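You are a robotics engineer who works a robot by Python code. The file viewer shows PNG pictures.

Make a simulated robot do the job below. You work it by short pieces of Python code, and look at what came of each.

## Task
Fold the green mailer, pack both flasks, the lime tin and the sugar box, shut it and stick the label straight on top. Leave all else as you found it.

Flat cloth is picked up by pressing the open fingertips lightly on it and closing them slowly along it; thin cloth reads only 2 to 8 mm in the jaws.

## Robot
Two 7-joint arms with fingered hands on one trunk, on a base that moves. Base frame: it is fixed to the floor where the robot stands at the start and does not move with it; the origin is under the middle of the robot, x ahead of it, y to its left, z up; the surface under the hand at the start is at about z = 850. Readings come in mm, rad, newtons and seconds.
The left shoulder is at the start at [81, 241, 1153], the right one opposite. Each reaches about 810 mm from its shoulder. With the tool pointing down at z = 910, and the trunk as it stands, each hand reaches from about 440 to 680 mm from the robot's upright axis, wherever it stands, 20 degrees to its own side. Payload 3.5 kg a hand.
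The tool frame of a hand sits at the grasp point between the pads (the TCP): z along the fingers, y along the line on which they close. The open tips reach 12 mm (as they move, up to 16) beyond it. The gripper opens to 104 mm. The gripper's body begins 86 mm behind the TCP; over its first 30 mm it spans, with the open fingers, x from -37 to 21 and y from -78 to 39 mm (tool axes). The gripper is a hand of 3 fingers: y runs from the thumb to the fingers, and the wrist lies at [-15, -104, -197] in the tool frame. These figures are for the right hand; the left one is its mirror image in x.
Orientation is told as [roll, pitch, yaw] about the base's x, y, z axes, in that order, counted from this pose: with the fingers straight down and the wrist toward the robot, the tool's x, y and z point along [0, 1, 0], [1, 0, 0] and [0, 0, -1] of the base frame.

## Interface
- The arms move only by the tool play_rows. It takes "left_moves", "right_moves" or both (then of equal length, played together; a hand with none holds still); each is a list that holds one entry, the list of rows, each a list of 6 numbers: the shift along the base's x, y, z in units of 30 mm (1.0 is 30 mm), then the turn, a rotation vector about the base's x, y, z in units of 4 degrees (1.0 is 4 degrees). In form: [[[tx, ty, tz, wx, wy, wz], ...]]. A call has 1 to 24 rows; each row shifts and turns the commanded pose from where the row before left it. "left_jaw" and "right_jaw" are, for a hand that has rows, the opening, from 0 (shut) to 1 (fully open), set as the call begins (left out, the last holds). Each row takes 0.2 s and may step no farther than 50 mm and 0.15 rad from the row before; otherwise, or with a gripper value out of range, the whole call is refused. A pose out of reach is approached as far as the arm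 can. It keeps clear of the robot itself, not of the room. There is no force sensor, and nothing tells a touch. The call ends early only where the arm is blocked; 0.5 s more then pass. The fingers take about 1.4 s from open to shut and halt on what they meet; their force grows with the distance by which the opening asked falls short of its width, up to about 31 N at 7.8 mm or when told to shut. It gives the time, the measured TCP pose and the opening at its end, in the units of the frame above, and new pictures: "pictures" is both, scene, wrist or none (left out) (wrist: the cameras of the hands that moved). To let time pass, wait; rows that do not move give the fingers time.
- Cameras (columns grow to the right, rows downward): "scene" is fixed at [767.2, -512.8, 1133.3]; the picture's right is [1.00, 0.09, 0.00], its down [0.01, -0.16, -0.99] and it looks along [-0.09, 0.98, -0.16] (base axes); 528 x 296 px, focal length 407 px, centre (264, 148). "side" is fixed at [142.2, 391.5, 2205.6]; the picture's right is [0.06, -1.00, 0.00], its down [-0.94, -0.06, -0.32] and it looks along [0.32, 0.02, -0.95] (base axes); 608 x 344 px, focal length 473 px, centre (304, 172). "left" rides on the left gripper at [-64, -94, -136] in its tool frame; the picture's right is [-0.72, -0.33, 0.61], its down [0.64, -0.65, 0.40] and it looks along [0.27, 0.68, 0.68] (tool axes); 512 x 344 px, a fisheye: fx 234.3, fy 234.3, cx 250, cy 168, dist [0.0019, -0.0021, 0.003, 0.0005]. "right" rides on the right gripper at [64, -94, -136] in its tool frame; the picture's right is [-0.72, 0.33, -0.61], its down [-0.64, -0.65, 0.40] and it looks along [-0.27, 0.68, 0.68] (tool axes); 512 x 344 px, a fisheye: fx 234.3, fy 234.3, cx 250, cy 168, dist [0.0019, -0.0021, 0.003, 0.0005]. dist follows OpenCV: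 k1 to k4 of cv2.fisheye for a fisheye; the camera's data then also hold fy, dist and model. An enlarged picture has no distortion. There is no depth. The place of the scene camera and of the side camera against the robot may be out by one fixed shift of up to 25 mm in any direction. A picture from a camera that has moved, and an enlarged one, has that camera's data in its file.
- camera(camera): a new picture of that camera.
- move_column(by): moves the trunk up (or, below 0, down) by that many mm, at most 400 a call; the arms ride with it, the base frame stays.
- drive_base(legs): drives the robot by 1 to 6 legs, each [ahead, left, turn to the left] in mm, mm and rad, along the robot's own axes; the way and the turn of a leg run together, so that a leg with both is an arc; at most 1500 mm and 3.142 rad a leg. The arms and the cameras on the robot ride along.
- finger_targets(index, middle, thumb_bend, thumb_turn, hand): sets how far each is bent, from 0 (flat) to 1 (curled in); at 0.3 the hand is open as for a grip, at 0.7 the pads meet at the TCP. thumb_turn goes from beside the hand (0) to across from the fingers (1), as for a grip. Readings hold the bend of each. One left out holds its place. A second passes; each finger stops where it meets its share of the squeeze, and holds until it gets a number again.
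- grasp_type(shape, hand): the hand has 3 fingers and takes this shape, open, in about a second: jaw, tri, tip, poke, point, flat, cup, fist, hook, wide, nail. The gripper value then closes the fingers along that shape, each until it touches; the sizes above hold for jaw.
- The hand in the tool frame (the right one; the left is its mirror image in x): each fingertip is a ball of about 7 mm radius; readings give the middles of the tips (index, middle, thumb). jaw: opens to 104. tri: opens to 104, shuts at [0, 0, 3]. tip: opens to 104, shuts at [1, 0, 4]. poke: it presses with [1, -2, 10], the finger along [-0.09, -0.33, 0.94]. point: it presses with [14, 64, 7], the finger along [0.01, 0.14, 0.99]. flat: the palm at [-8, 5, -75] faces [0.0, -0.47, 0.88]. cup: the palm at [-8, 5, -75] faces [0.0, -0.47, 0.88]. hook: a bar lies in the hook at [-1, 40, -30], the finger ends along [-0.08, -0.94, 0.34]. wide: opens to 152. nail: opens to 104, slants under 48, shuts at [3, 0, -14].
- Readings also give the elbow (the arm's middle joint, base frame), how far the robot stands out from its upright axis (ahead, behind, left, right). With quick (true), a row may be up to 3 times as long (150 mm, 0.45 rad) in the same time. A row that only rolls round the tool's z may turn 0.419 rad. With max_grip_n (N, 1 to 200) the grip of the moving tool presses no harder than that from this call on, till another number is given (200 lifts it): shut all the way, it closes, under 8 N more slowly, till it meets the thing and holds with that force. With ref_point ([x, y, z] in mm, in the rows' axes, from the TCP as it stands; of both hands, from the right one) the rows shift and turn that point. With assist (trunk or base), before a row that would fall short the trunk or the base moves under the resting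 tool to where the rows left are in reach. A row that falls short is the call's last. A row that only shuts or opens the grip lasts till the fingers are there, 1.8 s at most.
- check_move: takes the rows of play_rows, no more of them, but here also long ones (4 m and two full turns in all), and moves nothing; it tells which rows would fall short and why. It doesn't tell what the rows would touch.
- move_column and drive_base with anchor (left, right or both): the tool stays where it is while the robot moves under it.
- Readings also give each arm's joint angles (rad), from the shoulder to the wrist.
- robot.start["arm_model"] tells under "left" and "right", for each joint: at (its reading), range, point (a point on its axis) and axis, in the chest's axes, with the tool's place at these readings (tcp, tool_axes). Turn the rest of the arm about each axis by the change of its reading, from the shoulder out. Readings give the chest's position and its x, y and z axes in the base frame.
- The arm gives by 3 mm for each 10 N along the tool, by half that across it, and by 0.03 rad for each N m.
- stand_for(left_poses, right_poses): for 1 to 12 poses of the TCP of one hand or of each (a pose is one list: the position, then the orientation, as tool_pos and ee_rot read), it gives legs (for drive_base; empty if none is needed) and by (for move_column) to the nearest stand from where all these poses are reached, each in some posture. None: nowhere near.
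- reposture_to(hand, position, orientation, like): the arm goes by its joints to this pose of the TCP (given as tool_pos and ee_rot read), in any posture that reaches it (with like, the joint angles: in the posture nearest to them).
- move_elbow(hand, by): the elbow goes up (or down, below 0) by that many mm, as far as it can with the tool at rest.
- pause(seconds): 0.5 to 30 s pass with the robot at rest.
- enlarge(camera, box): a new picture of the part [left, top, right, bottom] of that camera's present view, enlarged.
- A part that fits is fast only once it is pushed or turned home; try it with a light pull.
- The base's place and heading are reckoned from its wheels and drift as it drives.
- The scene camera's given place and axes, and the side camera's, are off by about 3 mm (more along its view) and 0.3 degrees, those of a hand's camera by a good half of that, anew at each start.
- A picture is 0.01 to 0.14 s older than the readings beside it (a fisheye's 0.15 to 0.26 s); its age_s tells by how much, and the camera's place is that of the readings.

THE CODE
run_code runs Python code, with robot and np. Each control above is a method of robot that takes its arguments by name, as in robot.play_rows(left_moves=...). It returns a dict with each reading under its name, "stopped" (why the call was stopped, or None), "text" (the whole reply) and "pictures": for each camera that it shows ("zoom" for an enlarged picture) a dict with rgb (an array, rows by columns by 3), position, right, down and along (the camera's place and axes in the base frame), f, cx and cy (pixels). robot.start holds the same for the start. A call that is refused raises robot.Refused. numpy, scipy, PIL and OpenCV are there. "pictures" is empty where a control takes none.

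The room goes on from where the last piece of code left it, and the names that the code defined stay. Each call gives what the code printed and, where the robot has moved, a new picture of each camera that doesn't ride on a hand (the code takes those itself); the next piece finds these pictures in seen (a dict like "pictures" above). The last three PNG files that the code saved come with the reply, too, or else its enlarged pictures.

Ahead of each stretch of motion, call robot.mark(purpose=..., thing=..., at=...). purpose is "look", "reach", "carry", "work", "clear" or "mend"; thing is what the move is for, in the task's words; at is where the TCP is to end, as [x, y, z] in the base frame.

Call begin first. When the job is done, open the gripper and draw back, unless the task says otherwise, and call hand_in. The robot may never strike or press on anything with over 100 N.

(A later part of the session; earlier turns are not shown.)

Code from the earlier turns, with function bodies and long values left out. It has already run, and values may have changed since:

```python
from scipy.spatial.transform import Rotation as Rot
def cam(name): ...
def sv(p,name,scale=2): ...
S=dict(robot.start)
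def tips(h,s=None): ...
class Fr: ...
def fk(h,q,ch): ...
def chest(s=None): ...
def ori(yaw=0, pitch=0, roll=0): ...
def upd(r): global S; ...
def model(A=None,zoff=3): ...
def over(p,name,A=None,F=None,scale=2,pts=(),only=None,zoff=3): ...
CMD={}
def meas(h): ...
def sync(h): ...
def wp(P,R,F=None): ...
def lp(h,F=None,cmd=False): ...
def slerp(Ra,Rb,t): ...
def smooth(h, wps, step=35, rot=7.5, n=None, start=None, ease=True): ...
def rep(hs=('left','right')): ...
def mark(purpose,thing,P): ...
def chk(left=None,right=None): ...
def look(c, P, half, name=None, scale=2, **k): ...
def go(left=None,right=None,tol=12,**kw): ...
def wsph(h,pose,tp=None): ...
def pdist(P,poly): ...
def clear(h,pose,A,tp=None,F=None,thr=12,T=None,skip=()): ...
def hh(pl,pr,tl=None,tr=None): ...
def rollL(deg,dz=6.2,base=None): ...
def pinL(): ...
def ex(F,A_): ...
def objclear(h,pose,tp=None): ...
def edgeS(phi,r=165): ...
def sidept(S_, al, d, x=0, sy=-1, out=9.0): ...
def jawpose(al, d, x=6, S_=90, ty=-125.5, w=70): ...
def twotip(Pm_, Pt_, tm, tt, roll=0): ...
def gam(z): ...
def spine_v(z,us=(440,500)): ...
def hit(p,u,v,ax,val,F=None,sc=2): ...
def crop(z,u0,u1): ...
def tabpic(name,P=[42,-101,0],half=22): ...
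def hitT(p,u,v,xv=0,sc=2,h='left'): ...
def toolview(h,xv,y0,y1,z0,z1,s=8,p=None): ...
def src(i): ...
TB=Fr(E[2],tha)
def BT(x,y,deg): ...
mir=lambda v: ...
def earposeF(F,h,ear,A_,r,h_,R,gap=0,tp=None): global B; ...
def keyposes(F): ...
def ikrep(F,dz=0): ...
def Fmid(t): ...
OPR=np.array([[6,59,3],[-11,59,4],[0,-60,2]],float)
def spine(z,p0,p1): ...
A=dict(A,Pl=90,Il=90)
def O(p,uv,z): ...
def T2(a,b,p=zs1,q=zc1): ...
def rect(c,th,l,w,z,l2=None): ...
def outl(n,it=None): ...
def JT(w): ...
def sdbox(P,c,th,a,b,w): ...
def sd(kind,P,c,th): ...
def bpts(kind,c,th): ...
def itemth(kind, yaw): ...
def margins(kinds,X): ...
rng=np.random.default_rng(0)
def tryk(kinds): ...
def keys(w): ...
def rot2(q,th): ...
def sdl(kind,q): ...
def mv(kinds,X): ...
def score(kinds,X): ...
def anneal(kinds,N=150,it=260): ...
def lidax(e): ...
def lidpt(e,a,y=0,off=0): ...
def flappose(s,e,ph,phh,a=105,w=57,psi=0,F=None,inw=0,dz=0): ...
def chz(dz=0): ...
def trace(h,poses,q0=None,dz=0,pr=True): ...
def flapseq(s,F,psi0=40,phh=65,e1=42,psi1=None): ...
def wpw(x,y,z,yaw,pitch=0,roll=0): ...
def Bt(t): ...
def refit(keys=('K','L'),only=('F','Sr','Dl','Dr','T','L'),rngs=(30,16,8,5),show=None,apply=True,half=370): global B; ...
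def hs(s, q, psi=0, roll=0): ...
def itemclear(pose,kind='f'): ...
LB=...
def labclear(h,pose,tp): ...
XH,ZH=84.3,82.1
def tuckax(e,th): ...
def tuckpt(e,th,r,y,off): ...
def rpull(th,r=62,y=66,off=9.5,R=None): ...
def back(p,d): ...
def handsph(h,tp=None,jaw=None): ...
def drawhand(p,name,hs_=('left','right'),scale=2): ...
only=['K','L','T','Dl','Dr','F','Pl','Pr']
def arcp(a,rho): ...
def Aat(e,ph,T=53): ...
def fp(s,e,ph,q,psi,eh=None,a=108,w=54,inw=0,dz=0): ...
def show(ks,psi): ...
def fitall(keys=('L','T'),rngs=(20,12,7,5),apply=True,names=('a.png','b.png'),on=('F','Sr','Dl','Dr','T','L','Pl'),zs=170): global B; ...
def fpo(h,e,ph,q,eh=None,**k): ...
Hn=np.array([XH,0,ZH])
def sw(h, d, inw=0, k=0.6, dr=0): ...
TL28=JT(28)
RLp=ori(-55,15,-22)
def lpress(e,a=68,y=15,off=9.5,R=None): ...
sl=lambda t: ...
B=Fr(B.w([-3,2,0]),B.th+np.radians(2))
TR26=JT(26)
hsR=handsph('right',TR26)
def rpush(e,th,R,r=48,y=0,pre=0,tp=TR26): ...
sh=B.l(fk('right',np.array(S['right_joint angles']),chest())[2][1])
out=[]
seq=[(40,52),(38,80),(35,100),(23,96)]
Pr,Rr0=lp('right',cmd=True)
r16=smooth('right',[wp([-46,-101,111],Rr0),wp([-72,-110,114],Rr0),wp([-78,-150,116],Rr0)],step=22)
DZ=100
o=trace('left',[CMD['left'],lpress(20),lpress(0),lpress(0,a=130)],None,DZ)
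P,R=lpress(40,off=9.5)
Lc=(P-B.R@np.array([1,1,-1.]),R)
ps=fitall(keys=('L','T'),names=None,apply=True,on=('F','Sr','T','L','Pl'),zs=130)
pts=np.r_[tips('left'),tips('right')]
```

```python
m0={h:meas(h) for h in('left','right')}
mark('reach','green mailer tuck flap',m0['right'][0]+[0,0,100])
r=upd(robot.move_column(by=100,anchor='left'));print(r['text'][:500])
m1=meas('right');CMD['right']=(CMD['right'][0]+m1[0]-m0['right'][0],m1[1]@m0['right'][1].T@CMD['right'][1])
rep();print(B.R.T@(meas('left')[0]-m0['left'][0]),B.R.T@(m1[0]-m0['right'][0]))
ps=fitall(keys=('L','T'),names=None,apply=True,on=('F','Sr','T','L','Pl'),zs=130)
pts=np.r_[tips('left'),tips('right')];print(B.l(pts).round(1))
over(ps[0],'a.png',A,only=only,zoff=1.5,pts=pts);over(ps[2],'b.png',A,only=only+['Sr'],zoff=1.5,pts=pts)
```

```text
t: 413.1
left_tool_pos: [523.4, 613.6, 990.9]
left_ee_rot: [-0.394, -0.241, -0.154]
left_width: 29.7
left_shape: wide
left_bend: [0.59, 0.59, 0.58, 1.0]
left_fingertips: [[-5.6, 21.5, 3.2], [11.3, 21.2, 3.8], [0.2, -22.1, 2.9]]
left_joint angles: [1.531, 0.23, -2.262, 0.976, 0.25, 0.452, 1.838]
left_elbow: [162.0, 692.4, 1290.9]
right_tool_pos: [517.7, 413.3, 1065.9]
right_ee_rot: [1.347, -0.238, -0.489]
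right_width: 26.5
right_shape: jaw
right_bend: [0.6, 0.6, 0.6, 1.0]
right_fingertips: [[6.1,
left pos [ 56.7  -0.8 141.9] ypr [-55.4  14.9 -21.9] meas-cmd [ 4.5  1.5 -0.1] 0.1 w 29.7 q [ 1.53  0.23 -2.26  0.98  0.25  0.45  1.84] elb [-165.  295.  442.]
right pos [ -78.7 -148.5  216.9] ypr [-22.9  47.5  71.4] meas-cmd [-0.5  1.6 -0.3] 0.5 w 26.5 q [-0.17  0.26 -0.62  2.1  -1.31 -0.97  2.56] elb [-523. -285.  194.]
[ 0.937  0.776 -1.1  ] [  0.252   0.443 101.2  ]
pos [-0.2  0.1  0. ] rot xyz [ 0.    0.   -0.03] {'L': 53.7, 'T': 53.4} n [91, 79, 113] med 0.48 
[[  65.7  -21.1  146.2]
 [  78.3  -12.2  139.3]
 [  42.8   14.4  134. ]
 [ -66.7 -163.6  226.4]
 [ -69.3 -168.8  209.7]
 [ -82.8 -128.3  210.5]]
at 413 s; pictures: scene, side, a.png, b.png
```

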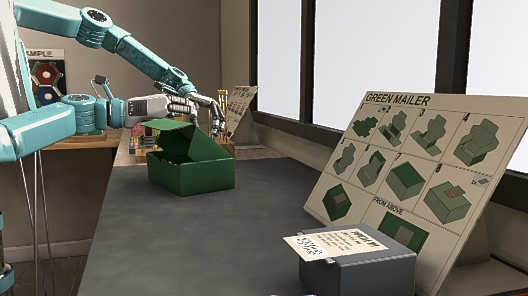

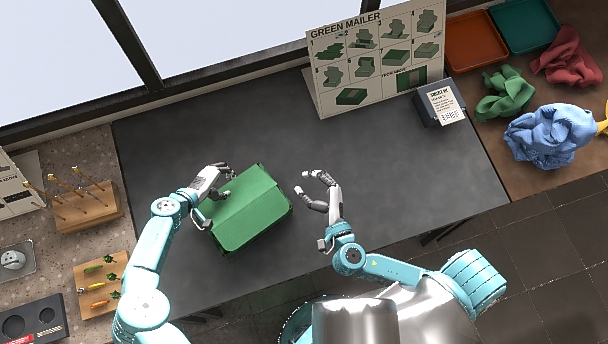

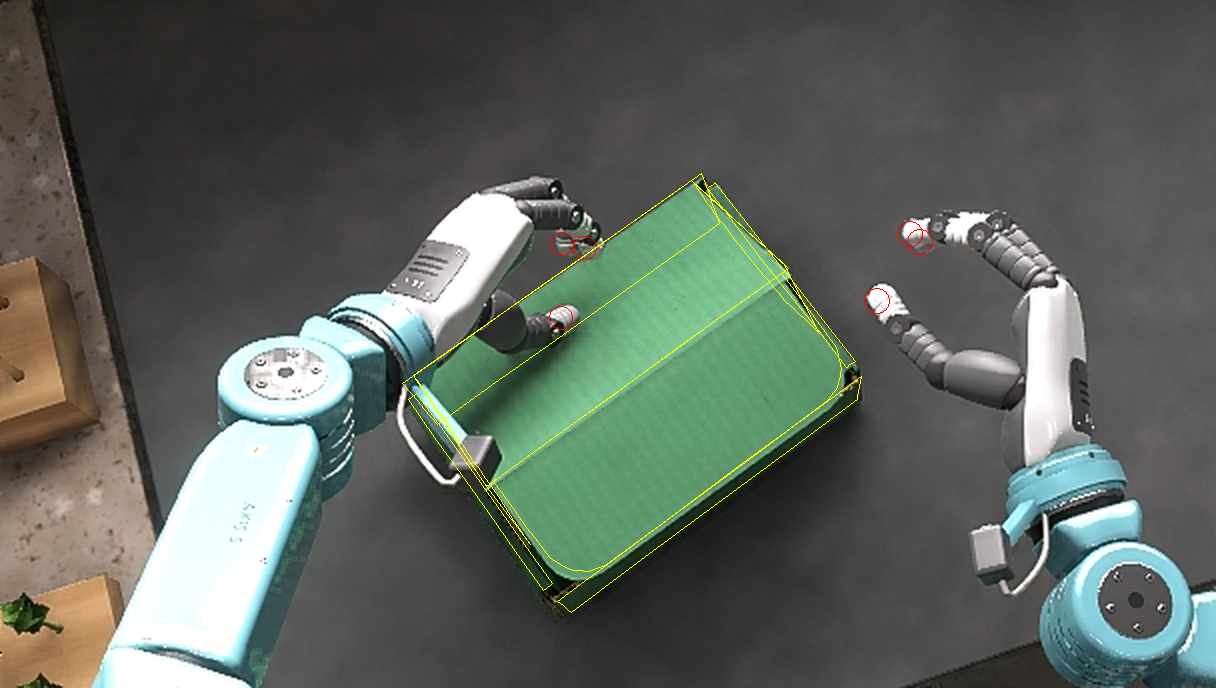

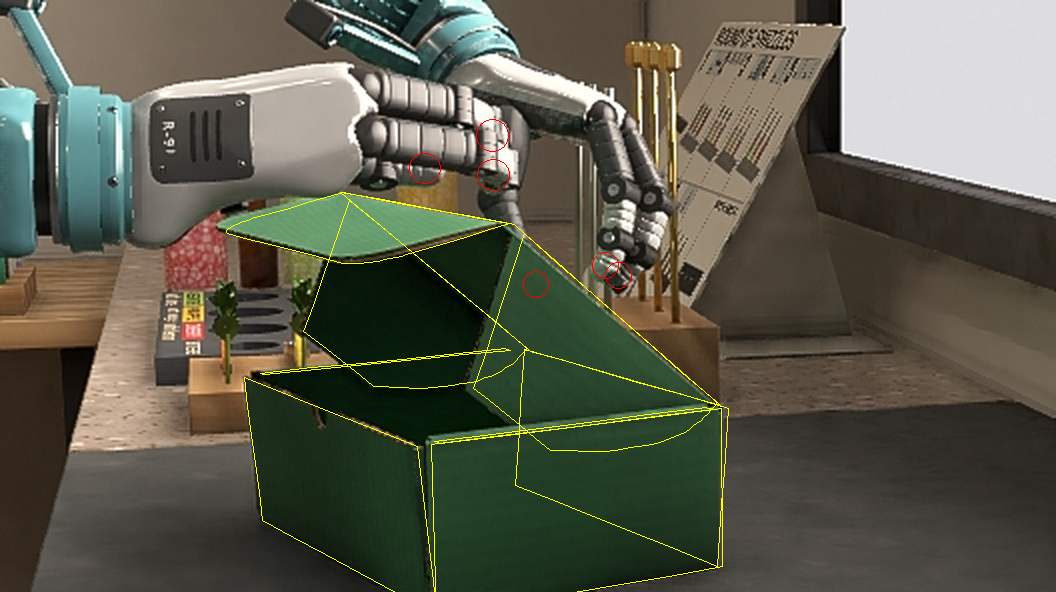

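```python
B=Fr(B.w([-2,0,0]),B.th);sync('left');A.update(L=54.5,T=52)
THL=np.array(S['left_fingertips'][2],float);print(THL)
th_=B.l(tips('left')[2]);u,n=lidax(41);print('a',(th_-Hn)@u,'off',-(th_-Hn)@n,th_)
RPu=hs(-1,60,26);Rr0=lp('right',cmd=True)[1];YP=8
aL=float((th_-Hn)@u)
r17=smooth('right',[wp([-84,-70,212],slerp(Rr0,RPu,0.55)),rpush(41,52,RPu,r=46,y=YP,pre=-14),rpush(41,52,RPu,r=46,y=YP,pre=-2)],step=30,ease=False)
n0=len(r17)
r17+=[rpush(e,th,RPu,r=46,y=YP,pre=pre) for e,th,pre in((40,64,1),(39.5,77,2.5),(39,89,3.5),(39,98,4))]
l17=[lpress(40.5,a=aL,y=14,off=10)]*(n0-1)+[lpress(39.5,a=aL,y=14,off=9)]+[lpress(38.5,a=aL,y=14,off=8)]*4
for i,(pl,p) in enumerate(zip(l17,r17)): print(B.l(p[0]).round(0),clear('right',p,A,TR26,thr=12) if i<n0 else '',hh(pl,p,TL28,TR26))
mark('work','green mailer tuck flap',r17[-1][0])
go(l17,r17,tol=18)
A.update(L=56.5,T=97)
ps=fitall(keys=('L','T'),names=None,apply=False,on=('F','Sr','T','L','Pl'),zs=130)
pts=np.r_[tips('left'),tips('right')];print(B.l(pts).round(1))
z=look('scene',[0,0,110],200)
over(ps[0],'a.png',A,only=only,zoff=1.5,pts=pts);over(z,'b.png',A,only=only+['Sr'],zoff=1.5,pts=pts);sv(cam('right'),'c.png')
```

```text
[  0.2 -22.1   2.9]
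a 63.85087692142593 off 13.197646247082377 [ 44.77   14.402 133.95 ]
[ -79. -126.  216.] {} 168
[ -81. -102.  214.] {} 160
[-83. -78. 212.] {} 139
[-85. -51. 211.] {} 118
[-88. -21. 210.] {} 95
[-89.   8. 209.] {} 77
[-89.  28. 207.] {} 67
[-86.  32. 194.] {'T': (2, (-11, 20, 4))} 70
[-86.  33. 178.]  79
[-83.  34. 165.]  85
[-77.  35. 154.]  80
[-73.  35. 146.]  75
left pos [ 50.2  -2.1 135.2] ypr [-54.9  15.  -21.9] meas-cmd [-3.4 -1.  -0.9] 0.2 w 29.6 q [ 1.52  0.25 -2.25  1.02  0.25  0.41  1.82] elb [-163.  302.  439.]
right pos [-74.9  37.7 147.6] ypr [-59.6   0.1  64.3] meas-cmd [-2.1  2.4  1.5] 0.5 w 26.4 q [ 0.22  0.05 -1.12  1.74 -0.98 -1.37  2.57] elb [-416. -213.  191.]
pos [12.   0.9  0. ] rot xyz [ 0.    0.   -1.77] {'L': 67.5, 'T': 97.6} n [56, 96, 92] med 0.52 
[[ 59.1 -22.3 139.6]
 [ 71.7 -13.3 132.7]
 [ 35.2  13.9 126.4]
 [-59.3  23.8 151.3]
 [-66.7  19.7 136.9]
 [-83.4  57.7 145.6]]
at 416 s; pictures: scene, side, a.png, b.png, c.png
```

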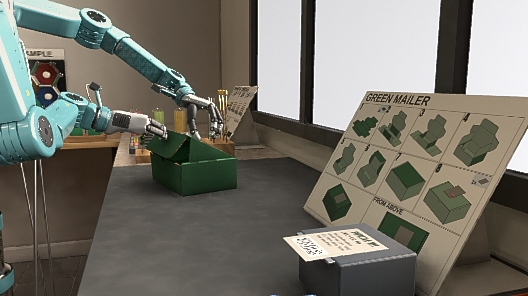

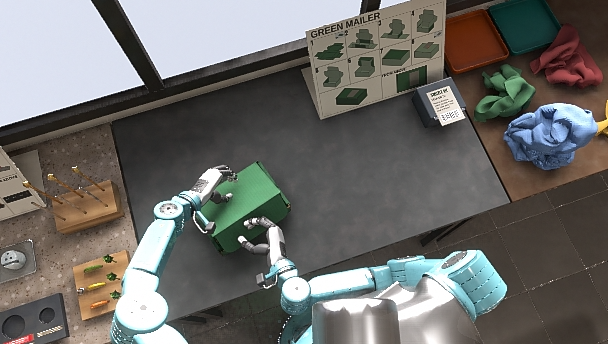

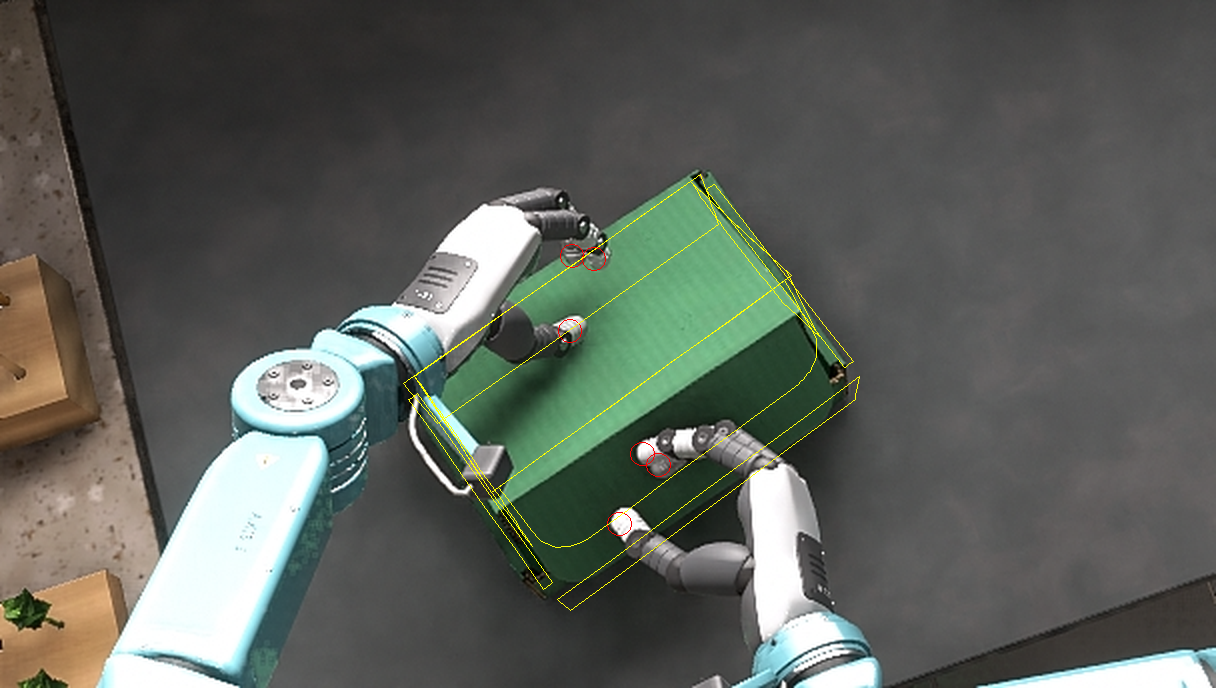

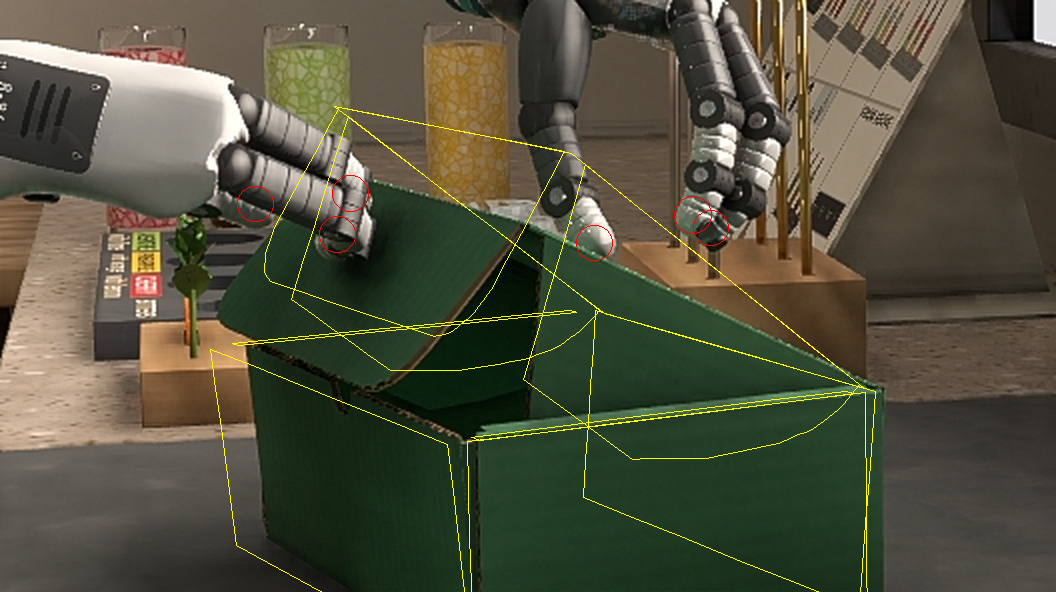

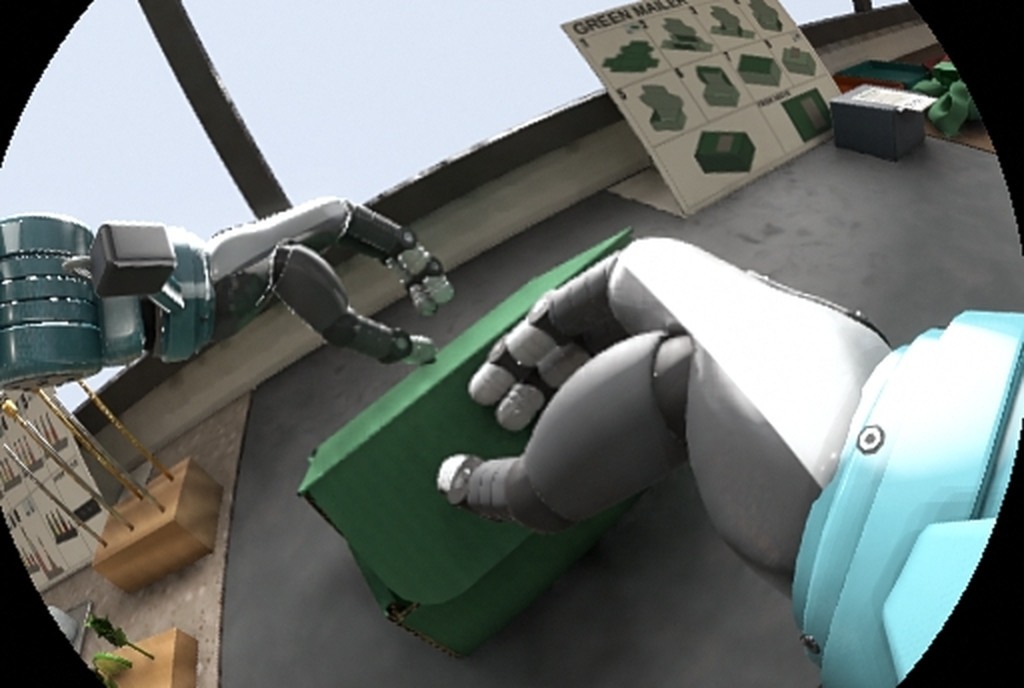

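```python
B=Fr(B.w([11,0.9,0]),B.th-np.radians(1.8));A.update(L=67.5,T=78)
ps=fitall(keys=('L','T'),names=None,apply=False,on=('F','Sr','T','L','Pl'),zs=130,rngs=(12,7,5))
pts=np.r_[tips('left'),tips('right')];print(B.l(pts).round(1));rep()
z=look('scene',[-20,-30,105],150);zs_=look('side',[0,0,110],260)
over(zs_,'a.png',A,only=only,zoff=1.5,pts=pts);over(z,'b.png',A,only=only+['Sr'],zoff=1.5,pts=pts)
zl=cam('left');sv(zl,'c.png')
```

```text
pos [ 1.  -0.2  0. ] rot xyz [0.   0.   0.03] {'L': 67.5, 'T': 69.3} n [62, 97, 99] med 0.47 
[[ 48.8 -21.6 139.6]
 [ 61.1 -12.2 132.7]
 [ 23.8  13.8 126.4]
 [-71.   20.7 151.3]
 [-78.2  16.4 136.9]
 [-96.1  53.8 145.6]]
left pos [ 39.2  -1.8 135.2] ypr [-53.1  15.  -21.9] meas-cmd [-3.4 -1.1 -0.9] 0.2 w 29.6 q [ 1.52  0.25 -2.25  1.02  0.25  0.41  1.82] elb [-183.  295.  439.]
right pos [-87.1  34.1 147.6] ypr [-57.8   0.1  64.3] meas-cmd [-2.2  2.3  1.5] 0.5 w 26.4 q [ 0.22  0.05 -1.12  1.74 -0.98 -1.37  2.57] elb [-420. -227.  191.]
at 416 s; pictures: a.png, b.png, c.png
```

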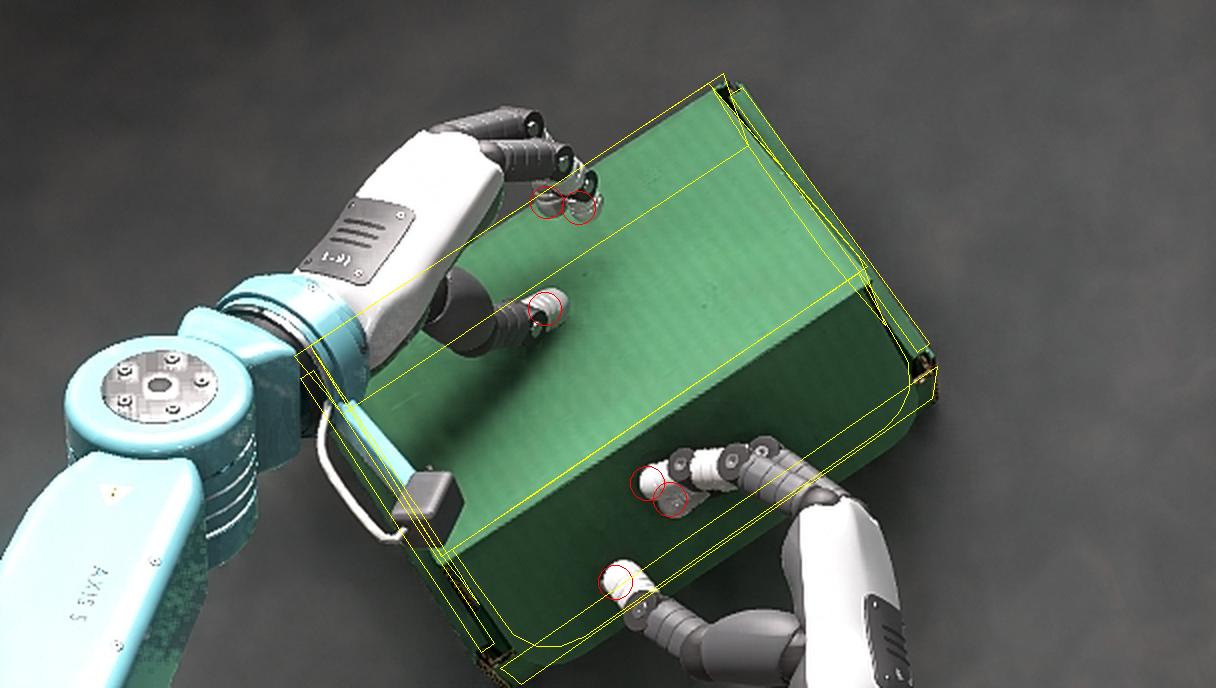

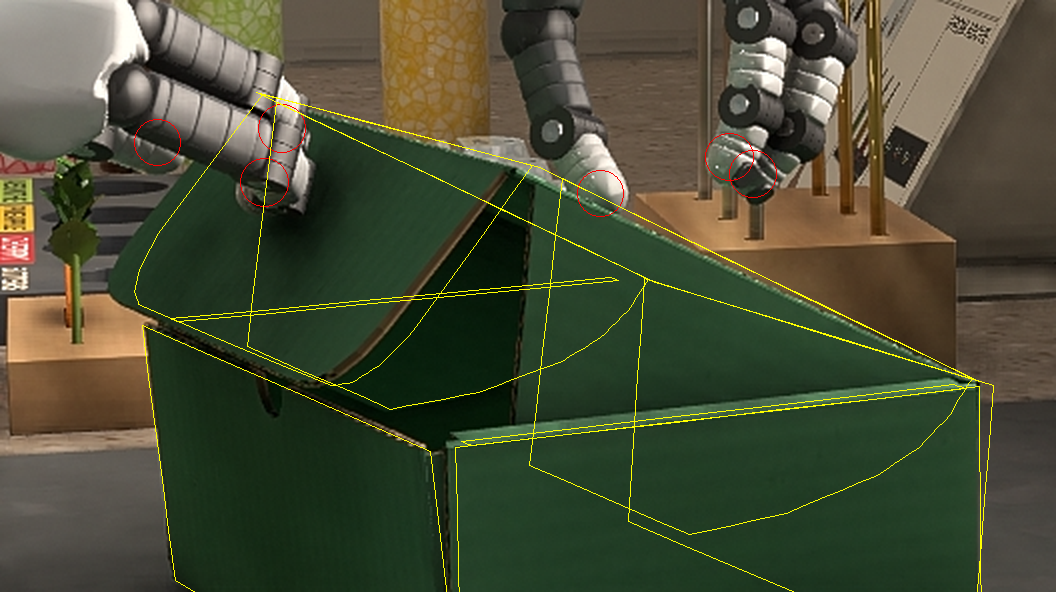

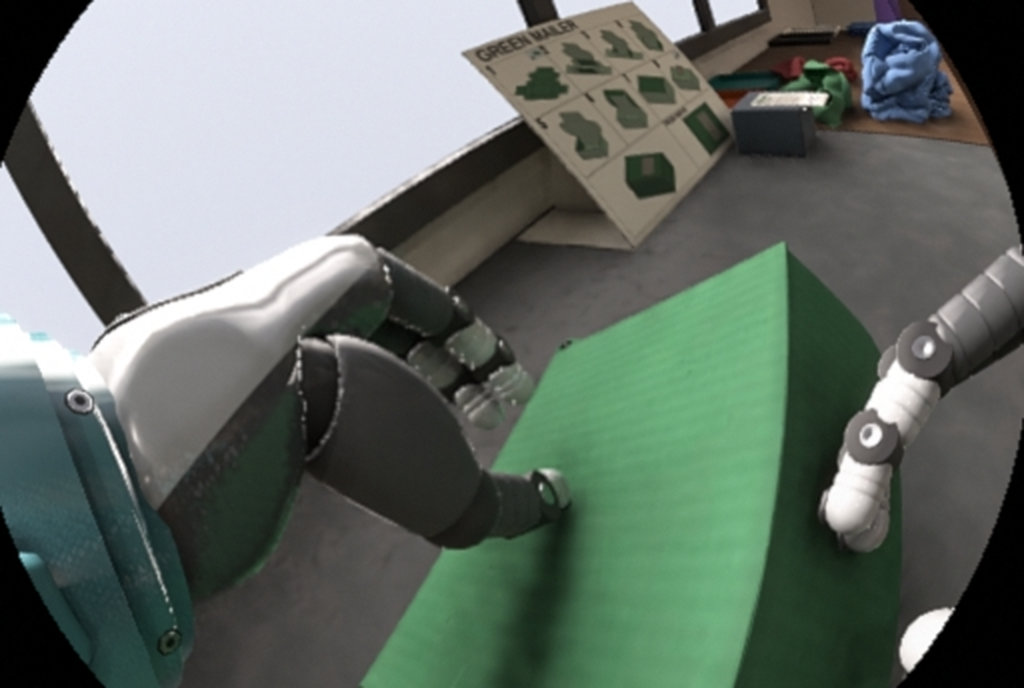

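```python
A.update(K=87,L=65,T=69)
def setK(K):
    global XH,ZH,Hn
    A['K']=K;XH=76.5+81*np.cos(np.radians(K));ZH=1.5+81*np.sin(np.radians(K));Hn=np.array([XH,0,ZH])
setK(87)
over(z,'a.png',A,only=only+['Sr'],zoff=1.5,pts=pts)
TLn=np.array(S['left_fingertips'],float)*[-1,1,1]
for zt in(70,78,86):
    for x in np.arange(104,80,-1.):
        p=wp(np.array([x,0,zt])-RLp@THL,RLp);c=clear('left',p,A,TLn,thr=9)
        if c and min(v[0] for v in c.values())<=0: print(zt,x,c);break
RT=ori(15,18);THR=OPR[2]
def rth(e,th,r=60,y=-5,pre=0,R=None,add=(0,0,0)):
    R=RT if R is None else R
    return wp(tuckpt(e,th,r,y,10.2-pre)-R@THR+np.array(add),R)
Lb=wp(np.array([92,0,78])-RLp@THL,RLp);pp=[]
for e,th,r in((31,52,62),(32,75,60),(34,100,57),(28,100,55),(24,98,50)):
    p=rth(e,th,r);pp.append(p);print(e,th,B.l(p[0]).round(0),clear('right',p,Aat(e,89,th),OPR,thr=25),hh(Lb,p,TLn,OPR))
print(np.degrees(Rot.from_matrix(RT@RPu.T).magnitude()),chk([Lb],pp))
print([(round(a),round(float(c),2),d,q.round(2)) for a,b,c,d,q,_ in trace('right',[(CMD['right'][0],slerp(CMD['right'][1],pp[0][1],t)) for t in(.3,.6)]+pp)][-2:])
# label grasp families
lu=(LB[2]+LB[3]-LB[0]-LB[1])/2;lu[2]=0;lu/=np.linalg.norm(lu);LF=Fr([*((LB[0]+LB[1])/2)[:2],849.],np.arctan2(lu[1],lu[0]));print(np.degrees(LF.th),TB.l(LF.o))
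def thumbup(yaw=0,down=0):
    y,d=np.radians(yaw),np.radians(down);tz=np.array([np.cos(y)*np.cos(d),np.sin(y)*np.cos(d),-np.sin(d)]);ty=-np.array([np.cos(y)*np.sin(d),np.sin(y)*np.sin(d),np.cos(d)])
    return np.c_[np.cross(ty,tz),ty,tz]
for yaw in(0,30):
    Pk=wp([10,0,76],thumbup(yaw),LF);Pp=wp([-38,-15,128],thumbup(yaw,24));seen_=[]
    for k in range(14):
        q0=np.r_[0.6,0.8,-1,1.5,rng.uniform(-2.8,2.8),rng.uniform(-1.8,1.8),rng.uniform(-3,3)]
        o=trace('right',[Pk,Pk,(0.5*(Pk[0]+Pp[0])+[0,0,50],slerp(Pk[1],Pp[1],.5)),Pp],q0)
        if o[1][0]<2 and o[1][1]<1:
            key=(round(o[1][4][4]),round(o[1][4][6]))
            if key not in seen_: seen_.append(key);print(yaw,o[1][4].round(2),'->',o[3][4].round(2),round(o[3][0]),round(o[3][1]))
```

```text
70 97.0 {'K': (0, (0, -33, -13)), 'L': (0, (0, -33, -13))}
78 94.0 {'K': (0, (0, -28, -5)), 'L': (0, (0, -28, -5))}
86 91.0 {'K': (0, (0, -23, 3)), 'L': (0, (0, -23, 3))}
31 52 [-54.  10. 167.] {'T': (0, (0, -60, 2))} 19
32 75 [-42.  10. 149.] {'L': (23, (6, 59, 3)), 'T': (0, (0, -60, 2))} 22
34 100 [-21.  10. 139.] {'L': (23, (6, 59, 3)), 'T': (0, (0, -60, 2))} 21
28 100 [-23.  10. 124.] {'F': (12, (0, -60, 2)), 'L': (17, (6, 59, 3)), 'T': (0, (0, -60, 2))} 26
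24 98 [-25.  10. 118.] {'F': (6, (0, -60, 2)), 'L': (17, (6, 59, 3)), 'T': (0, (0, -60, 2))} 29
88.71632790306529 left hand would fall short: row 1, 2, 3, 4, 5 (row 1: the arm is stretched; short by 36.0 mm and 0.017 rad; the last pose is in reach with the trunk moved by -150.0 mm; with assist the robot looks for a place from which the rows are in reach)
[(0, 0.69, 1, array([ 0.74,  0.29, -1.23,  1.74, -0.07, -1.17,  1.09])), (0, 0.69, 1, array([ 0.73,  0.29, -1.23,  1.73, -0.08, -1.16,  1.1 ]))]
23.020878728921815 [ 277.779 -839.515    0.   ]
0 [-0.13  1.4  -0.79  1.35 -1.32 -0.34 -0.16] -> [ 0.6   0.07 -1.02  1.68  0.08 -1.65 -2.13] 0 0
0 [-0.51  1.14 -0.05  1.35 -1.25 -0.05 -0.58] -> [-1.13  2.55  0.91  2.06  0.78 -1.17 -0.87] 280 35
0 [-0.51  1.08  0.03  1.35 -2.44  0.02  0.54] -> [ 1.    0.2  -1.47  1.68 -2.68  1.53  1.44] 0 0
0 [-0.51  1.18 -0.1   1.35  1.82  0.09  2.68] -> [-1.13  2.55  1.21  2.49  2.84  1.99  1.97] 514 90
0 [-0.51  1.13 -0.04  1.35  2.    0.04  2.43] -> [-1.13  2.55  1.21  2.49  2.84  1.99  1.97] 514 90
30 [ 0.67  1.26 -1.89  0.71 -2.35 -0.92  0.85] -> [ 1.13  0.42 -1.61  1.81 -2.49  1.16  1.01] 0 0
30 [-0.07  1.1  -0.29  0.71 -0.39  0.85 -1.87] -> [-1.13  2.55  0.81  2.03  0.62 -0.79 -1.37] 221 25
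30 [ 0.3   1.26 -1.22  0.71 -2.75 -0.85  0.98] -> [ 0.88  0.39 -1.31  1.81 -2.6   1.3   0.79] 0 0
30 [ 0.63  1.26 -1.81  0.71  0.75  0.91 -2.28] -> [ 1.27  0.4  -1.79  1.81  0.7  -1.07 -2.  ] 0 0
30 [-0.08  1.06 -0.15  0.7   2.6  -0.87  1.33] -> [-1.13  2.55  0.76  2.3   2.84  1.13  1.86] 283 56
30 [-0.08  0.92  0.24  0.71  2.12 -0.98  1.46] -> [-1.13  2.55  0.76  2.3   2.84  1.13  1.86] 283 56
at 416 s; pictures: scene, side, a.png
```

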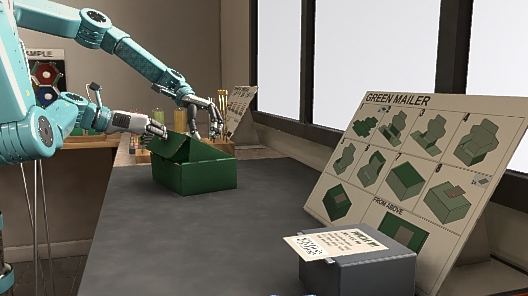

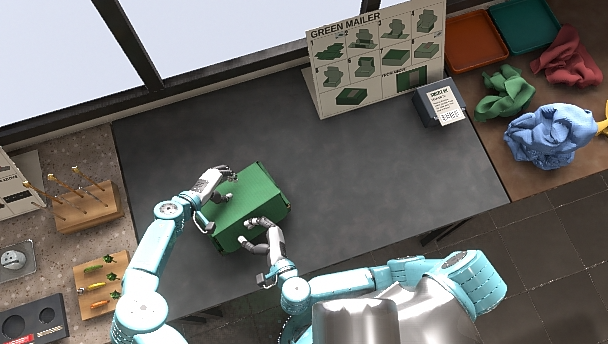

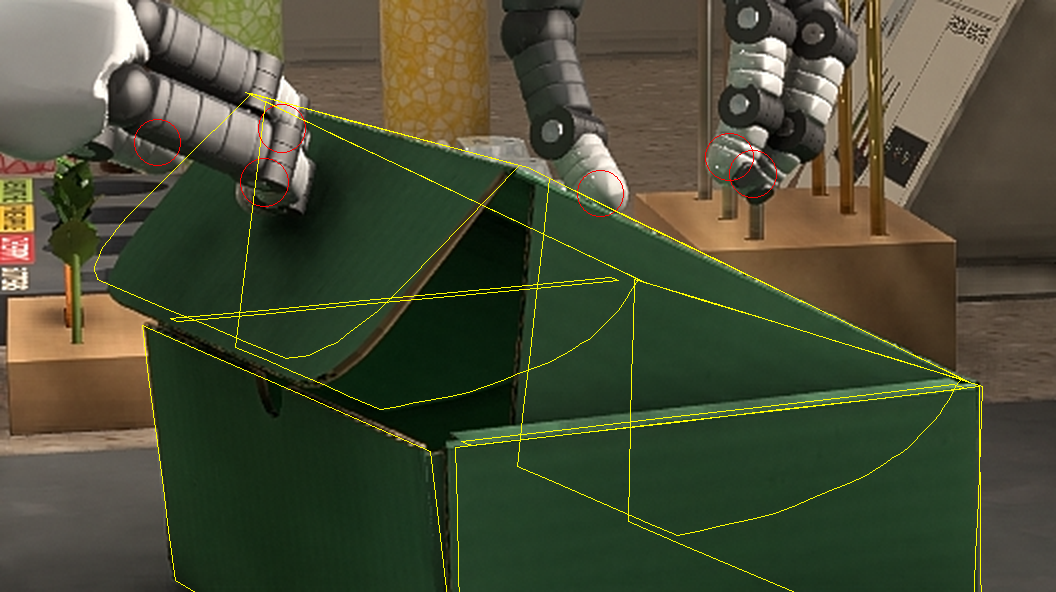

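```python
A['T']=75
shL=B.l(fk('left',np.array(S['left_joint angles']),chest())[2][1]);print(shL,np.linalg.norm(B.l(CMD['left'][0]+CMD['left'][1]@[15,-104,-197])-shL))
out=[];hL=handsph('left',TLn)
for yw in(-75,-60,-45,-30):
  for pt in(15,25,35,45):
    for rl in(-50,-40,-30,-20):
        R=ori(yw,pt,rl);p=wp(np.array([XH+7.5,0,ZH+7.5])-R@THL,R);dw=np.linalg.norm(B.l(p[0]+p[1]@[15,-104,-197])-shL)
        if dw>565: continue
        P=B.l(wsph('left',p,TLn)[:,:3]);far=np.linalg.norm(hL[:,:3]-THL,axis=1)>14;M=model(Aat(34,89,100),1.5)
        c=min((pdist(P[far],M[k])-hL[far,3]-1.5).min() for k in('L','Pl','K'))
        nt=R.T@np.array([-.707,0,-.707]);nz=R.T@np.array([0,0,-1.])
        out.append((round(c),(yw,pt,rl),round(dw),min(hh(p,q,TLn,OPR) for q in pp[:3]),round(np.degrees(np.arctan2(nt[1],nt[2]))),round(np.degrees(np.arctan2(nz[1],nz[2])))))
for o in sorted(out,key=lambda x:-x[0])[:20]: print(o)
```

```text
[-478.4    241.319  486.046] 536.604186302331
(3, (-30, 15, -20), 557, -23, -53, -15)
(-1, (-30, 25, -30), 554, -2, -63, -25)
(-1, (-30, 25, -20), 542, -10, -63, -25)
(-6, (-45, 35, -20), 563, 10, -66, -35)
(-7, (-30, 35, -40), 557, 18, -74, -35)
(-9, (-30, 35, -30), 545, 8, -73, -35)
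(-12, (-45, 45, -20), 563, 11, -76, -45)
(-16, (-30, 35, -20), 535, -5, -73, -35)
(-20, (-30, 45, -50), 563, 26, -85, -45)
(-27, (-30, 45, -40), 553, 17, -84, -45)
(-31, (-30, 45, -30), 544, 8, -83, -45)
(-37, (-30, 45, -20), 536, -3, -83, -45)
at 416 s; pictures: none, as the robot has not moved
```

```python
Rl0=lp('left',cmd=True)[1];out=[]
u35,n35=lidax(36)
def backpose(R,zlow=66,y0=0):
    Q=hL[:,:3]@R.T;r=hL[:,3];dz=zlow-(Q[:,2]-r).min();z=Q[:,2]+dz
    # smallest x shift that keeps every sphere out of the wall + lid profile
    wall=np.where(z<=ZH,XH+1.5+r-Q[:,0],-1e3);h=z-ZH;rr=r+1.5
    edge=np.where((h>0)&(h<rr*np.cos(np.radians(36))),XH+np.sqrt(np.maximum(rr**2-h**2,0))-Q[:,0],-1e3)
    lid=np.where((h>=rr*np.cos(np.radians(36)))&(h<100+r),XH+(rr-h*np.cos(np.radians(36)))/np.sin(np.radians(36))-Q[:,0],-1e3)
    a=np.maximum(wall,edge);i=int(a.argmax());dx=a[i]
    return np.array([dx,y0-Q[i,1],dz]),i,dx-lid.max()
Rs={yw:[rth(e,th,r,y=-10,R=ori(yw,18)) for e,th,r in((31,52,62),(34,100,57))] for yw in(-20,0)}
SR={yw:np.vstack([wsph('right',p,OPR) for p in Rs[yw]]) for yw in Rs}
for yw in range(-105,1,15):
  for pt in range(-15,46,15):
    for rl in range(-60,31,15):
        R=ori(yw,pt,rl);P,i,lm=backpose(R,70,0);dw=np.linalg.norm(P+R@[15,-104,-197]-shL)
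        if dw>562 or lm<0: continue
        W=B.w(P+hL[:,:3]@R.T);cl={k:round(float((np.linalg.norm(W[:,None]-s[None,:,:3],axis=2)-hL[:,3,None]-s[None,:,3]).min())) for k,s in SR.items()}
        out.append((round(np.degrees(Rot.from_matrix(R@Rl0.T).magnitude())),(yw,pt,rl),round(dw),hL[i,:3].round().tolist(),round(lm),cl,P.round()))
for o in sorted(out,key=lambda x:x[0])[:40]: print(o)
```

```text
(39, (-15, 15, -30), 562, [0.0, -34.0, -14.0], 8, {-20: 10, 0: -14}, array([123., -12.,  87.]))
(49, (0, 0, -30), 560, [0.0, -29.0, -5.0], 4, {-20: 15, 0: 4}, array([116.,  -3.,  87.]))
(76, (-105, -15, 30), 561, [-7.0, 39.0, -14.0], 1, {-20: 30, 0: -6}, array([107.,  38.,  88.]))
at 416 s; pictures: none, as the robot has not moved
```

```python
RLb=ori(-12,10,-30);YC=10
Pb,i,lm=backpose(RLb,73,YC);print(Pb,hL[i,:3],lm,(Pb+RLb@hL[i,:3]).round(1),np.linalg.norm(Pb+RLb@[15,-104,-197]-shL))
Lb=wp(Pb,RLb);Pl,Rl0=lp('left',cmd=True);Pr,Rr0=lp('right',cmd=True)
RT=ori(-18,18)
l18=smooth('left',[wp(Pl+[14,2,10],slerp(Rl0,RLb,0.1)),wp(Pb+[-6,0,36],slerp(Rl0,RLb,0.8)),wp(Pb+[7,0,12],RLb),wp(Pb+[4,0,0],RLb)],step=18,rot=7)
r18=[wp(Pr+[-10,0,14],Rr0),wp(Pr+[-14,-4,34],slerp(Rr0,RT,0.08))]
r18b=smooth('right',[wp([-80,-2,196],slerp(Rr0,RT,0.6)),rth(32,52,63,YC,pre=-22),rth(32,52,63,YC,pre=-9)],step=20,rot=7.5,start=r18[-1])
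print(len(l18),len(r18b));A3=Aat(32,89,52)
ll=l18+[l18[-1]]*20
for k,p in enumerate(r18+r18b):
    tp=TR26 if k<2 else OPR;print(B.l(p[0]).round(0),clear('right',p,A3,tp,thr=14),B.l(ll[k][0]).round(0),clear('left',ll[k],A3,TLn,thr=8),hh(ll[k],p,TLn,tp))
for e,th,r in((32,75,60),(34,100,57),(25,98,50)): p=rth(e,th,r,YC);print(hh(Lb,p,TLn,OPR),clear('right',p,Aat(e,89,th),OPR,thr=20))
print(chk(l18+[Lb],r18+r18b+[rth(34,100,57,YC),rth(25,98,50,YC)]))
```

```text
[118.26    3.493  88.283] [  0.5   -28.582  -5.136] 0.7083440742323717 [90.  10.  88.1] 557.1914529516997
9 12
[-95.  32. 160.] {'T': (-9, (-11, 20, 4))} [ 52.   1. 144.] {} 92
[-99.  28. 180.] {'T': (13, (-11, 20, 4))} [ 64.   2. 146.] {} 90
[-97.  23. 183.] {'T': (12, (-11, 59, 4))} [ 78.   3. 143.] {} 97
[-94.  16. 188.] {} [ 91.   3. 138.] {} 88
[-91.  11. 191.] {} [103.   3. 131.] {} 78
[-87.   6. 194.] {} [113.   3. 124.] {} 69
[-84.   2. 195.] {} [122.   4. 111.] {} 59
[-81.  -2. 196.] {} [125.   3.  95.] {} 48
[-77.  -4. 196.] {} [122.   3.  88.] {'K': (3, (0, -33, -13)), 'L': (3, (0, -33, -13))} 42
[-74.  -5. 195.] {} [122.   3.  88.] {'K': (3, (0, -33, -13)), 'L': (3, (0, -33, -13))} 38
[-70.  -6. 194.] {} [122.   3.  88.] {'K': (3, (0, -33, -13)), 'L': (3, (0, -33, -13))} 33
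[-66.  -7. 192.] {} [122.   3.  88.] {'K': (3, (0, -33, -13)), 'L': (3, (0, -33, -13))} 27
[-61.  -8. 187.] {} [122.   3.  88.] {'K': (3, (0, -33, -13)), 'L': (3, (0, -33, -13))} 21
[-58.  -7. 179.] {'T': (9, (0, -60, 2))} [122.   3.  88.] {'K': (3, (0, -33, -13)), 'L': (3, (0, -33, -13))} 19
11 {'T': (0, (0, -60, 2))}
1 {'T': (0, (0, -60, 2))}
7 {'F': (9, (0, -60, 2)), 'L': (16, (-11, 59, 4)), 'T': (0, (0, -60, 2))}
every row is in reach
at 416 s; pictures: scene, side
```

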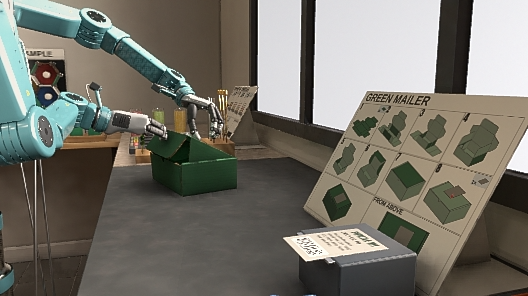

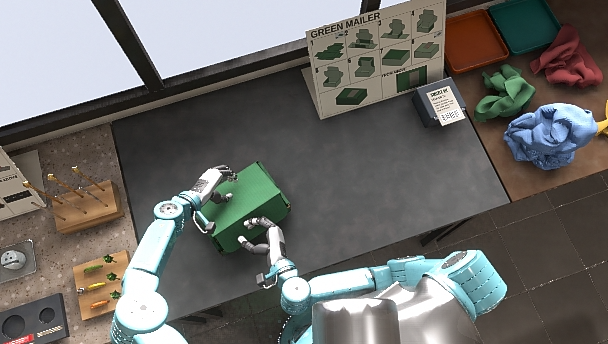

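```python
def hh2(pl,pr,tl,tr):
    a=wsph('left',pl,tl);b=wsph('right',pr,tr);D=np.linalg.norm(a[:,None,:3]-b[None,:,:3],axis=2)-a[:,None,3]-b[None,:,3];i,j=np.unravel_index(D.argmin(),D.shape)
    return round(float(D.min())),handsph('left',tl)[i,:3].round().tolist(),handsph('right',tr)[j,:3].round().tolist()
for lo in((-12,10,-30),(-12,10,-40),(-20,10,-40),(-5,5,-42),(-15,5,-48)):
    R=ori(*lo);Pb,i,lm=backpose(R,72,16);L_=wp(Pb,R)
    print(lo,round(lm),round(np.linalg.norm(Pb+R@[15,-104,-197]-shL)),(Pb+R@hL[i,:3]).round(),[hh2(L_,rth(34,100,57,4,R=ori(*ro)),TLn,OPR) for ro in((-18,18,0),(-28,18,0),(-15,18,12))])
```

```text
(-12, 10, -30) 0 557 [91. 16. 87.] [(12, [-64.0, -94.0, -136.0], [13.0, 33.0, -75.0]), (22, [-64.0, -94.0, -136.0], [14.0, 27.0, -84.0]), (30, [-64.0, -94.0, -136.0], [13.0, 33.0, -75.0])]
(-12, 10, -40) -1 567 [91. 16. 87.] [(35, [-64.0, -94.0, -136.0], [14.0, 27.0, -84.0]), (44, [-64.0, -94.0, -136.0], [14.0, 27.0, -84.0]), (53, [-64.0, -94.0, -136.0], [12.0, 38.0, -66.0])]
(-20, 10, -40) 0 584 [91. 16. 87.] [(47, [-64.0, -94.0, -136.0], [13.0, 33.0, -75.0]), (57, [-64.0, -94.0, -136.0], [14.0, 27.0, -84.0]), (65, [-64.0, -94.0, -136.0], [12.0, 38.0, -66.0])]
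(-5, 5, -42) 1 562 [88. 16. 90.] [(35, [-64.0, -94.0, -136.0], [14.0, 27.0, -84.0]), (44, [-64.0, -94.0, -136.0], [14.0, 27.0, -84.0]), (53, [-64.0, -94.0, -136.0], [13.0, 33.0, -75.0])]
(-15, 5, -48) 2 591 [88. 16. 91.] [(63, [-64.0, -94.0, -136.0], [14.0, 27.0, -84.0]), (72, [-64.0, -94.0, -136.0], [14.0, 27.0, -84.0]), (73, [-0.0, -35.0, -24.0], [6.0, 59.0, 3.0])]
at 416 s; pictures: none, as the robot has not moved
```

```python
RLb=ori(-3,0,-38);Pb,i,lm=backpose(RLb,72,16);Lb=wp(Pb,RLb);RT=ori(-16,18,4);YC=5
print(Pb,hL[i,:3],lm,(Pb+RLb@hL[i,:3]).round(1),np.linalg.norm(Pb+RLb@[15,-104,-197]-shL),hh2(Lb,rth(34,100,57,YC),TLn,OPR))
r18=[wp(Pr+[-8,0,12],Rr0),wp(Pr+[-14,-3,28],slerp(Rr0,RT,0.04)),wp(Pr+[-14,-8,40],slerp(Rr0,RT,0.13))]
r18b=smooth('right',[wp([-80,-4,196],slerp(Rr0,RT,0.6)),rth(32,52,63,YC,pre=-22),rth(32,52,63,YC,pre=-10)],step=20,rot=7.7,start=r18[-1])
l18a=[wp(Pl+[4,1,5],Rl0),wp(Pl+[12,2,10],slerp(Rl0,RLb,0.06)),wp(Pl+[24,3,11],slerp(Rl0,RLb,0.16))]
l18=smooth('left',[wp(Pb+[-4,0,34],slerp(Rl0,RLb,0.8)),wp(Pb+[8,0,12],RLb),wp(Pb+[5,0,0],RLb)],step=16,rot=7,start=l18a[-1])
ll=l18a+l18+[l18[-1]]*20
for k,p in enumerate(r18+r18b):
    tp=TR26 if k<3 else OPR;a=clear('right',p,A3,tp,thr=10);b=clear('left',ll[k],A3,TLn,thr=6)
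    if a or b: print(k,a,b)
print(chk(l18a+l18+[Lb],r18+r18b+[rth(34,100,57,YC),rth(25,98,50,YC)]))
mark('mend','green mailer tuck flap',r18b[-1][0])
go(l18a,r18)
A.update(L=62,T=53)
ps=fitall(keys=('L','T'),names=None,apply=False,on=('F','Sr','T','L','Pl'),zs=130)
pts=np.r_[tips('left'),tips('right')]
z=look('scene',[-10,-30,110],170);over(z,'b.png',A,only=only+['Sr'],zoff=1.5,pts=pts);over(ps[0],'a.png',A,only=only,zoff=1.5,pts=pts)
```

```text
[113.417  16.411  89.651] [  0.5 -23.4   3.3] 1.0045610736101622 [90.  16.  86.7] 561.37050805277 (40, [-64.0, -94.0, -136.0], [13.0, 33.0, -75.0])
0 {'T': (-9, (-11, 33, -2))} {'L': (6, (0, -23, 3))}
1 {'T': (6, (-11, 20, 4))} {}
11 {} {'K': (4, (0, -28, -5)), 'L': (4, (0, -28, -5))}
12 {'T': (10, (0, -60, 2))} {'K': (4, (0, -28, -5)), 'L': (4, (0, -28, -5))}
every row is in reach
left pos [ 66.3   3.2 146.7] ypr [-46.2  14.5 -25.1] meas-cmd [-0.3  0.9 -0.4] 0.6 w 27.7 q [ 1.53  0.23 -2.26  0.95  0.3   0.4   1.92] elb [-182.  287.  442.]
right pos [-98.9  23.  184.8] ypr [-47.4   8.1  56.9] meas-cmd [-0.  -0.8 -1.3] 0.2 w 27.1 q [ 0.24  0.07 -1.12  1.95 -0.88 -1.5   2.26] elb [-412. -234.  190.]
pos [ 1.1 -0.2  0. ] rot xyz [ 0.    0.   -0.03] {'L': 52.1, 'T': 55.1} n [80, 80, 119] med 0.44
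at 418 s; pictures: scene, side, b.png, a.png
```

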